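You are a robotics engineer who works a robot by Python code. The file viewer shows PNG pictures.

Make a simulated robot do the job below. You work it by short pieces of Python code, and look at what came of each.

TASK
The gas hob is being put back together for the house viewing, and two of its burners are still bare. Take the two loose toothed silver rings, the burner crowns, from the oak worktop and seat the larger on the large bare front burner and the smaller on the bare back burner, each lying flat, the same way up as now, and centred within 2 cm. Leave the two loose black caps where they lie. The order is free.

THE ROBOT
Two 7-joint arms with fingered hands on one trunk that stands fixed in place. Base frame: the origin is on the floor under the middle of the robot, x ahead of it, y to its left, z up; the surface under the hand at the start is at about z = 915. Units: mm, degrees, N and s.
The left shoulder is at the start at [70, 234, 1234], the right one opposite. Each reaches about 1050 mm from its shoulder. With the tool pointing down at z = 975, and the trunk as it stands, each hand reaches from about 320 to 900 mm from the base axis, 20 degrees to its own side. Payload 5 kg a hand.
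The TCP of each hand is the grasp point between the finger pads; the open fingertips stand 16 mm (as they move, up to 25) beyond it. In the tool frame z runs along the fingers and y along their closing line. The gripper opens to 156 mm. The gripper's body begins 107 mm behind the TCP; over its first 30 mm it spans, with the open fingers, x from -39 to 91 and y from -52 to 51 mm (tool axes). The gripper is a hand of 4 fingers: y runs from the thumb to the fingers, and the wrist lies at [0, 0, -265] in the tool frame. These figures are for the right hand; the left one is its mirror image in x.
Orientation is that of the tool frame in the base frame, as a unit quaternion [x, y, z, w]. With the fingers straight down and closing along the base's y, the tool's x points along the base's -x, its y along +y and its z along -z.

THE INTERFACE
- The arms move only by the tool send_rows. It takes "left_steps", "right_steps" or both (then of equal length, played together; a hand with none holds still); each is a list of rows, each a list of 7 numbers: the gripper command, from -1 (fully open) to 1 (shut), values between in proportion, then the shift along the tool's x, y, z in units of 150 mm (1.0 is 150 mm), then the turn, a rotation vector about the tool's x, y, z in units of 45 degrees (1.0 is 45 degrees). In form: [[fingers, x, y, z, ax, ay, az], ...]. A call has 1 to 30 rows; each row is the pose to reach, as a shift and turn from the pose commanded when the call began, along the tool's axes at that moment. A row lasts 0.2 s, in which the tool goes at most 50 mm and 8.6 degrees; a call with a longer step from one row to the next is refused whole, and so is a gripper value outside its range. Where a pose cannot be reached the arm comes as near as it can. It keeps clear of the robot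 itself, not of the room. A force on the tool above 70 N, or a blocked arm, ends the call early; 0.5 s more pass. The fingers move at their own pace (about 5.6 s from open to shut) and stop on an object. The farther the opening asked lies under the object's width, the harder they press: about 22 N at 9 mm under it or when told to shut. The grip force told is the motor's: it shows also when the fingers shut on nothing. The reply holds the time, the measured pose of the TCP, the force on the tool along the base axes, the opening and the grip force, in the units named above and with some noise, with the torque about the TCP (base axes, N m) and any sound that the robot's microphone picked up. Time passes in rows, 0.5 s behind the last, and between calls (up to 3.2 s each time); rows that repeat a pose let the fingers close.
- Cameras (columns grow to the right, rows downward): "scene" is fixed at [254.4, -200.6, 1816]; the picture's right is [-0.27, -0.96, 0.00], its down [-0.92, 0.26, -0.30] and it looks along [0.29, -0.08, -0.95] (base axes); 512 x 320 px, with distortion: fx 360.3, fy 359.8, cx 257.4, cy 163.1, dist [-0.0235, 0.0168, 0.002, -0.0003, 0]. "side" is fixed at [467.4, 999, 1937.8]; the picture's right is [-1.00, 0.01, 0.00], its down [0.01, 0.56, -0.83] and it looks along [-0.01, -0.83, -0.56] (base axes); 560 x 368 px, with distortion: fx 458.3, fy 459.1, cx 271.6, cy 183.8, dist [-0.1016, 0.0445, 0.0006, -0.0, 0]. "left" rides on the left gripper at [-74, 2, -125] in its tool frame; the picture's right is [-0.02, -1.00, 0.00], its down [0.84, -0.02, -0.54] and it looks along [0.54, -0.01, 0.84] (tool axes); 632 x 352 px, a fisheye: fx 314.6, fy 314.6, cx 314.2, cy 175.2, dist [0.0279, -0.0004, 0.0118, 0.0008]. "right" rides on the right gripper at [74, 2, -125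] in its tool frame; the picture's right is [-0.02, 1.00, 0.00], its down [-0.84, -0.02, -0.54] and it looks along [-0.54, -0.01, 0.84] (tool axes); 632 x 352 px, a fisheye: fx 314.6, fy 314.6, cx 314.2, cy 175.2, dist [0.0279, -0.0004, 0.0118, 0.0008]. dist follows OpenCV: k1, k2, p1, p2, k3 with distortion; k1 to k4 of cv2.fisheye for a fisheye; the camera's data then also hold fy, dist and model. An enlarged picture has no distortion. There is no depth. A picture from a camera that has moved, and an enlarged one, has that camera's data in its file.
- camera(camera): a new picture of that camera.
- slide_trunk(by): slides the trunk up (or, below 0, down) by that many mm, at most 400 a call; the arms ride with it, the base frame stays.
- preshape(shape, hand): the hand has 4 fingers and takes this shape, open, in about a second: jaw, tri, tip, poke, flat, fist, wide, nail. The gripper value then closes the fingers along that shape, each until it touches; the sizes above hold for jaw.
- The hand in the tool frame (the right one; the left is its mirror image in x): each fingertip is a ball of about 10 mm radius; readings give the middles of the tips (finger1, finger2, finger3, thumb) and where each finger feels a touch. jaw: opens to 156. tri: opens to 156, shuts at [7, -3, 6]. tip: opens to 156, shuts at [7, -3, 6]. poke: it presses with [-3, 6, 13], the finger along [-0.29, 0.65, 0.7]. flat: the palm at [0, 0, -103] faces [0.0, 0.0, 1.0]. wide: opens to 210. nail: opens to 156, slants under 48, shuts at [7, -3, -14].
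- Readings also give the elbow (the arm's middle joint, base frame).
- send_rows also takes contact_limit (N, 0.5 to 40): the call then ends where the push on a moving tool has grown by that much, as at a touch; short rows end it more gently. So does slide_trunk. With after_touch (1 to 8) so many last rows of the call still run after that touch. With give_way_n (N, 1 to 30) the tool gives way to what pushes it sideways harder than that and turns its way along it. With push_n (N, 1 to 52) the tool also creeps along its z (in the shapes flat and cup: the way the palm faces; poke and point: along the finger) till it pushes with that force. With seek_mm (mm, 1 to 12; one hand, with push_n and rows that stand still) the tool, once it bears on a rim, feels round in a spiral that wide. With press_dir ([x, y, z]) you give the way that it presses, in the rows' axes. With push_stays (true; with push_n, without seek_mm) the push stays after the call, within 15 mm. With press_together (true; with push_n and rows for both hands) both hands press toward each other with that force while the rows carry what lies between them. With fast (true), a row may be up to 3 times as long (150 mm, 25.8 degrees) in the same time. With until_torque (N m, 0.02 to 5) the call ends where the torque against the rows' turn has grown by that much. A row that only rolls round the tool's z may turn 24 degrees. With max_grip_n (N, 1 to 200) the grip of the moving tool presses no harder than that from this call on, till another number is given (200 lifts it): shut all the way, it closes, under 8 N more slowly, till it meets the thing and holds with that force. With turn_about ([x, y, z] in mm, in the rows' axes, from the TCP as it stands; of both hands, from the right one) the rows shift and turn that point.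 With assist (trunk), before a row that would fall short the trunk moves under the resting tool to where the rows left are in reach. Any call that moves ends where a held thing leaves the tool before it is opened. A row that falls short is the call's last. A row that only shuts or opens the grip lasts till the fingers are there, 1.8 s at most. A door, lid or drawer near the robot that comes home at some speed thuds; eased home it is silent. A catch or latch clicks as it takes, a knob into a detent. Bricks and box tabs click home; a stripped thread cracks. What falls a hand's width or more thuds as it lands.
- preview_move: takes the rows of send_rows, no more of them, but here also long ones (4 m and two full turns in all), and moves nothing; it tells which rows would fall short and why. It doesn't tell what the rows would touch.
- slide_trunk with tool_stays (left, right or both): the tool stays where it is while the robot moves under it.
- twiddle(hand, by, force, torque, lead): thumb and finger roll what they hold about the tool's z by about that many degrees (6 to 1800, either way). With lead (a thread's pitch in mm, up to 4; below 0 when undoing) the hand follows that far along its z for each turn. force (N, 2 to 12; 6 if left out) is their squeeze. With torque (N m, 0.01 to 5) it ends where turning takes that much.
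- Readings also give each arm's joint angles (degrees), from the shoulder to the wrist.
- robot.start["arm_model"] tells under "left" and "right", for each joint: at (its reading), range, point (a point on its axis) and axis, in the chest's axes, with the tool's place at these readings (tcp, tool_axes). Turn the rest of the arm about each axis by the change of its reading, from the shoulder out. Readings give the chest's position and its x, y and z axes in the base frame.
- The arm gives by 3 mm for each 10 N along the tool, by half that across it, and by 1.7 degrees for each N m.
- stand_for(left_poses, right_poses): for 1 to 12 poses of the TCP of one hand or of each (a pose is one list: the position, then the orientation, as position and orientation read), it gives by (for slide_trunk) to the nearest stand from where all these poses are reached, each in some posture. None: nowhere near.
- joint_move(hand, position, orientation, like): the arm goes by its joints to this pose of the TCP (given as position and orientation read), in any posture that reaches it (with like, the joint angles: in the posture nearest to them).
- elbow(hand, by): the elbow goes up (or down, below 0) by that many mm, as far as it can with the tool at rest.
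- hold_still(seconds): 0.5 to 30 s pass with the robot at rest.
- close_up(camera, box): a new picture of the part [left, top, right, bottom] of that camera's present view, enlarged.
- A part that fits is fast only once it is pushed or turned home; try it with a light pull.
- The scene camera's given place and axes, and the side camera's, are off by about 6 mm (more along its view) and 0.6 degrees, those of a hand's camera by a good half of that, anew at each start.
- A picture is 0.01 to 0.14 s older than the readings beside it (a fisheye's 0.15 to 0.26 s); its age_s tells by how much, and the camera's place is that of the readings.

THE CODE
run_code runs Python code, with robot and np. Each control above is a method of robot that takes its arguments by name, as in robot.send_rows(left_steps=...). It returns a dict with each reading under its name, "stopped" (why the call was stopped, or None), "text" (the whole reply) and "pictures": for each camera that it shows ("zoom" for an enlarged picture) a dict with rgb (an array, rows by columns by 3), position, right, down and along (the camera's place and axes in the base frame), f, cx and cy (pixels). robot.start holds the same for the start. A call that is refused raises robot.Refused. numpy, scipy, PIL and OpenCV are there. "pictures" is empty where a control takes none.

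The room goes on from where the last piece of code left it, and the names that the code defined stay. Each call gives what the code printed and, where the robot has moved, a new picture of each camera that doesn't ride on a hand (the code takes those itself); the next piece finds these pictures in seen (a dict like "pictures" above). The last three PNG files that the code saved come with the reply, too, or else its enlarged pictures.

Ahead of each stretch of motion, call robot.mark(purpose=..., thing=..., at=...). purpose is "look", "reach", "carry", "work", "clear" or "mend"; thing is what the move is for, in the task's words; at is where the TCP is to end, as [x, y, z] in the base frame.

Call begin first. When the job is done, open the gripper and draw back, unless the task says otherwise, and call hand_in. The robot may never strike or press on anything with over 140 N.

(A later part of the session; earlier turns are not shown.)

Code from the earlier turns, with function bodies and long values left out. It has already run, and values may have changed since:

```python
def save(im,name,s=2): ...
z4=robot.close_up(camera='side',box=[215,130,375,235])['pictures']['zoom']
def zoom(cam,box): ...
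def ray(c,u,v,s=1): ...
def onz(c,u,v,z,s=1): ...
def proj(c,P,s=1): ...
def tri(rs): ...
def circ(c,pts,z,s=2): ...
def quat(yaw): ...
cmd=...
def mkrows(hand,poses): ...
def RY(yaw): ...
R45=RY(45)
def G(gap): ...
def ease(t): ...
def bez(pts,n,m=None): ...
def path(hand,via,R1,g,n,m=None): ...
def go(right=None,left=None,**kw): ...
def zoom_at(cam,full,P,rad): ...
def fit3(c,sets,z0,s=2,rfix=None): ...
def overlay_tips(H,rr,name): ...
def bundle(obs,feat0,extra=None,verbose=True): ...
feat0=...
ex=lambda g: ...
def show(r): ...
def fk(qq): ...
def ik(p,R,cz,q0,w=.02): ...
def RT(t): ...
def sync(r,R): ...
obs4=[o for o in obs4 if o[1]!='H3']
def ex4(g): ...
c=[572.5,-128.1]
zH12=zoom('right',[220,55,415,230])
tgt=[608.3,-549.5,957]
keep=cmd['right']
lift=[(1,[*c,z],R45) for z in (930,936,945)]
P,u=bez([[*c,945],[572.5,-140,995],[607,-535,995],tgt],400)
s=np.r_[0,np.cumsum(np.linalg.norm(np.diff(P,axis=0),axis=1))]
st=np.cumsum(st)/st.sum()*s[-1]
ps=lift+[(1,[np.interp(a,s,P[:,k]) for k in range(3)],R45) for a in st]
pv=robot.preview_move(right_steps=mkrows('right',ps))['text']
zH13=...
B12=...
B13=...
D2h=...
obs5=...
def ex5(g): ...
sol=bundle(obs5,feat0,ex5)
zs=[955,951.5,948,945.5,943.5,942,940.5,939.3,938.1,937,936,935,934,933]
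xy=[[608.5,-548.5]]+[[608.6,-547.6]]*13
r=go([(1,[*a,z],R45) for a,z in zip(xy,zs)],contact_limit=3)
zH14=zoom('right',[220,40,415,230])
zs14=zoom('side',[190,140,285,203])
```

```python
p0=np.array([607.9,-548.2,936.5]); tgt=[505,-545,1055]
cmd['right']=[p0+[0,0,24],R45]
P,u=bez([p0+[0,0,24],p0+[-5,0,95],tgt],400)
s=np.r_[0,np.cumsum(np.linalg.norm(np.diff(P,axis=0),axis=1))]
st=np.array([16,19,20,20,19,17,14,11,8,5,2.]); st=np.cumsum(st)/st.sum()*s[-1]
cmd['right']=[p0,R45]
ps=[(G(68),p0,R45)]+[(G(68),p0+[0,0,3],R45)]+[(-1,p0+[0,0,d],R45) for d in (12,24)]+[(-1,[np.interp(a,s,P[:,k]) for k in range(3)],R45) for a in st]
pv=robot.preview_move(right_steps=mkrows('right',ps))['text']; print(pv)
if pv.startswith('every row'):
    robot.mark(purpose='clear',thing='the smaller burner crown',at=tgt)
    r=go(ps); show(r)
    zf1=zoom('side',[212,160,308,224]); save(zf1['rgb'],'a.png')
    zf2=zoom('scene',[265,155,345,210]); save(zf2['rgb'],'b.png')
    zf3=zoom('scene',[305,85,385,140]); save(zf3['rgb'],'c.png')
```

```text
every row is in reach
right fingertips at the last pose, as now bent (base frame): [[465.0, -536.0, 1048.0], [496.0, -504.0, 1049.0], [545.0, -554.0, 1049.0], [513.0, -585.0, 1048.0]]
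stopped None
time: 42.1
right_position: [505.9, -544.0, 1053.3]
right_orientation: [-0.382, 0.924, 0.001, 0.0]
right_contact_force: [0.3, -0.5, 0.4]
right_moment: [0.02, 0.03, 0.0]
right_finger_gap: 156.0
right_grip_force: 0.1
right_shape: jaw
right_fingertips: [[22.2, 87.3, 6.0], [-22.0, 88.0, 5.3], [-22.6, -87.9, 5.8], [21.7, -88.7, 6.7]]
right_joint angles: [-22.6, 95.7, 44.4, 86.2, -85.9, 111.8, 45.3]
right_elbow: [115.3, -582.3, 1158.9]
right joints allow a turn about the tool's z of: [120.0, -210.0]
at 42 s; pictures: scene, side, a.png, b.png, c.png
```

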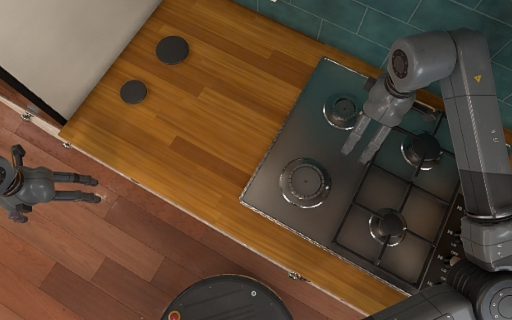

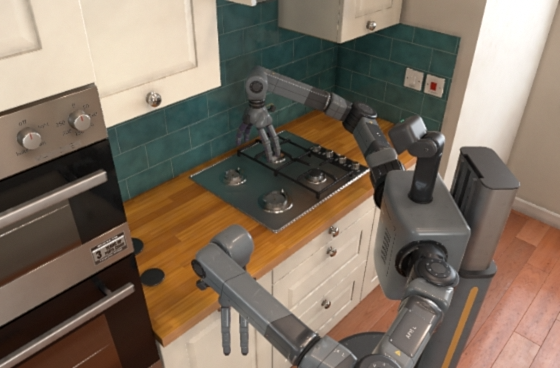

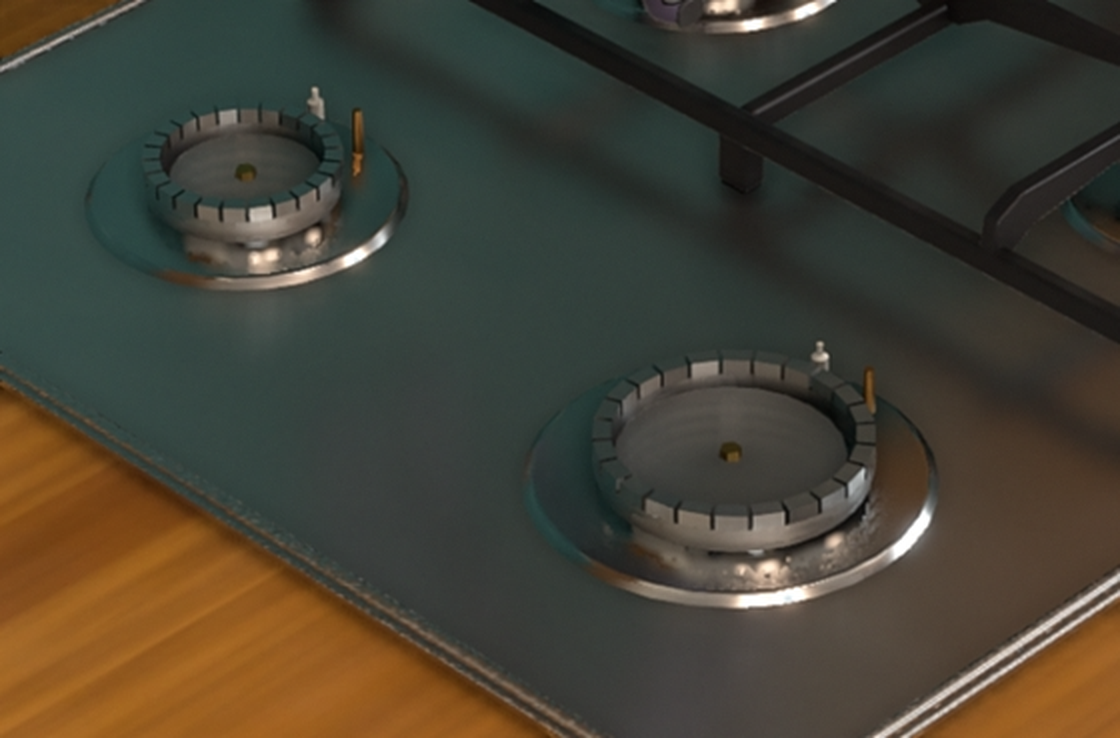

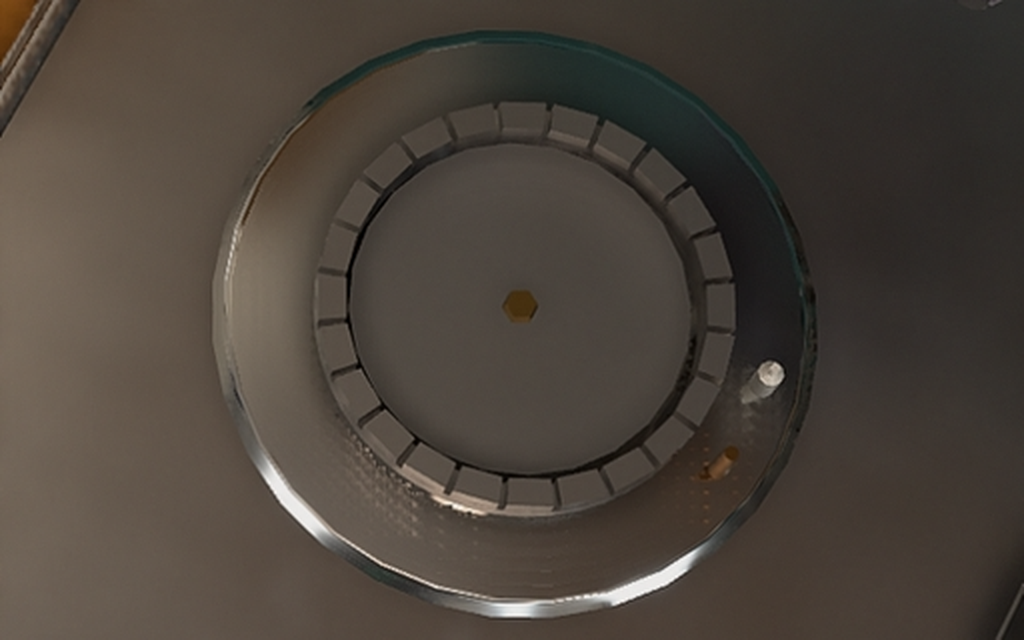

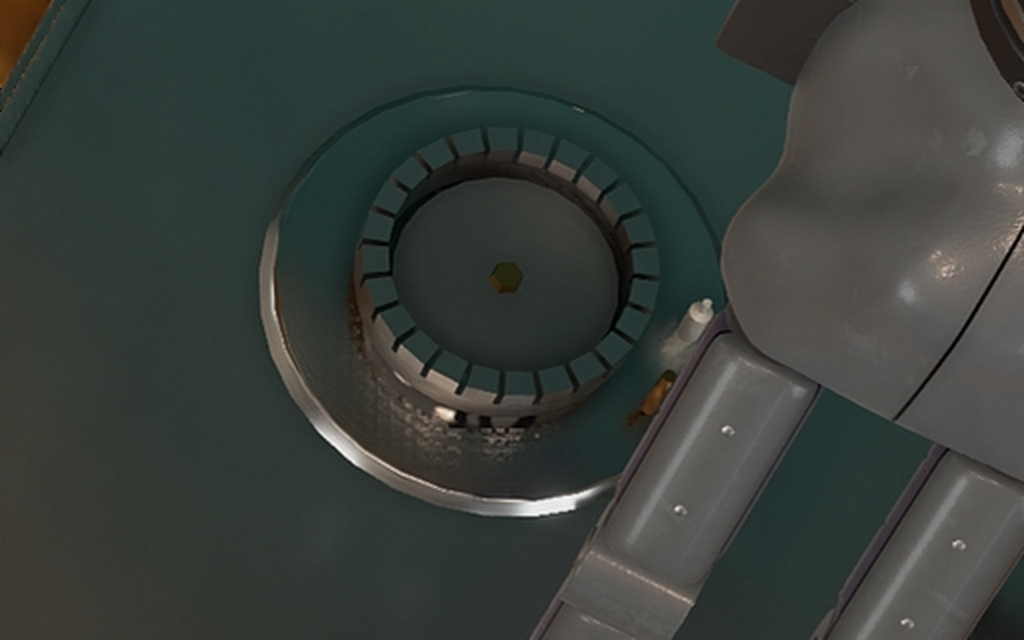

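```python
zk=zoom('side',[215,130,375,235]); save(np.vstack([z4['rgb'][:200],zk['rgb'][:200]]),'a.png')
S9=robot.camera(camera='side')['pictures']['side']['rgb']; S00=robot.start['pictures']['side']['rgb']
save(np.hstack([S00[225:295,115:185],S9[225:295,115:185]]),'b.png',6)
print('front',circ(zf2,[(524,102),(648,146),(717,228),(736,306),(697,430),(610,496),(530,508),(400,462),(330,372),(317,295),(358,180),(445,116)],933),onz(zf2,520,305,927,2))
print('back',circ(zf3,[(502,127),(592,155),(641,210),(659,260),(636,342),(578,386),(520,397),(428,370),(378,310),(362,258),(393,180),(447,138)],933),onz(zf3,507,275,927,2))
```

```text
front (array([ 441.6, -382.2]), np.float64(91.2), 0.14) [ 442.8 -381.9  927. ]
back (array([ 608.9, -547.8]), np.float64(69.2), 0.36) [ 608.2 -548.   927. ]
at 42 s; pictures: a.png, b.png
```

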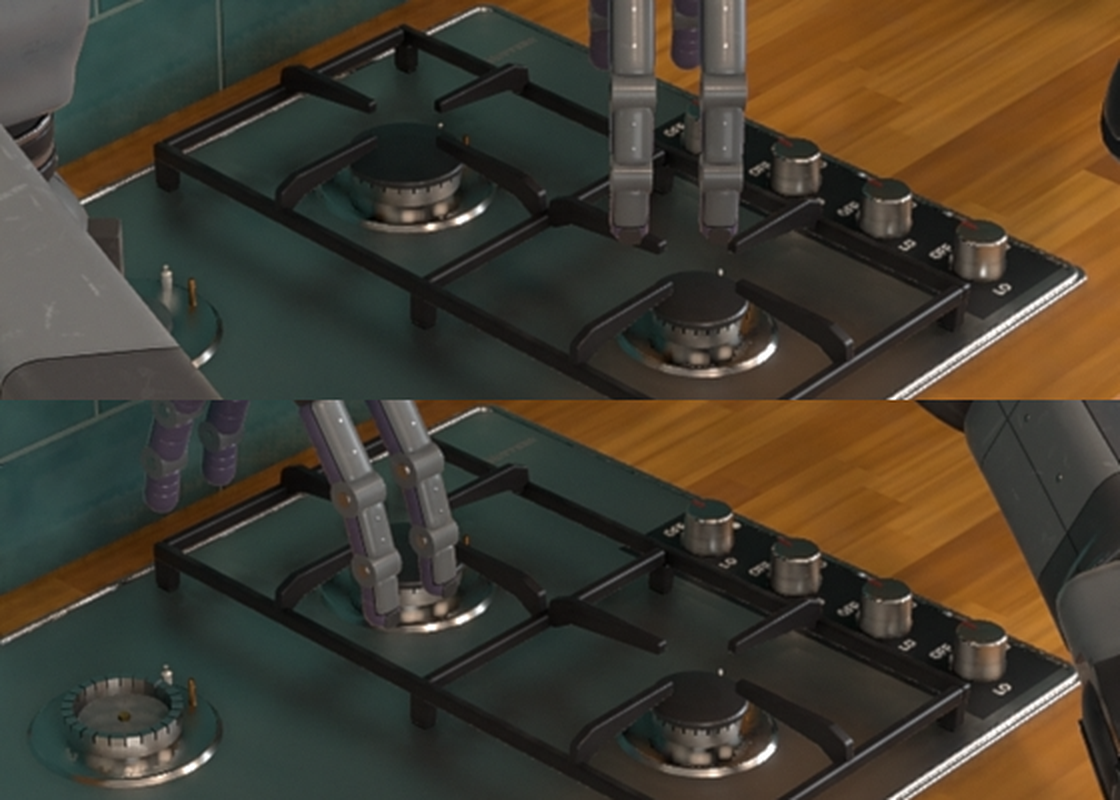

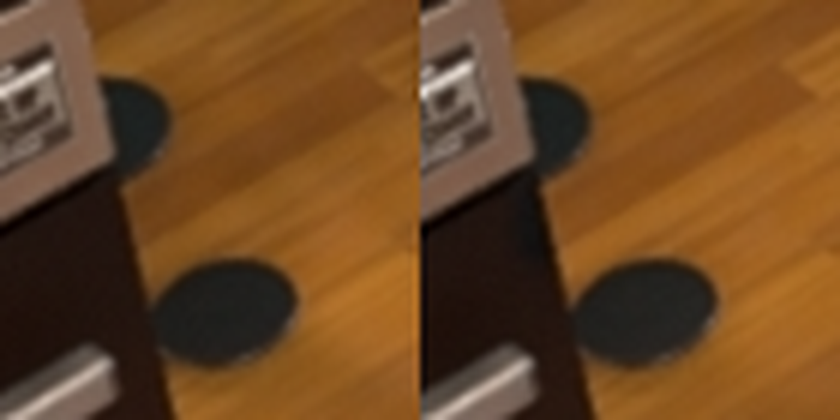

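Request:
hand_in()

```text
Handed in.
```

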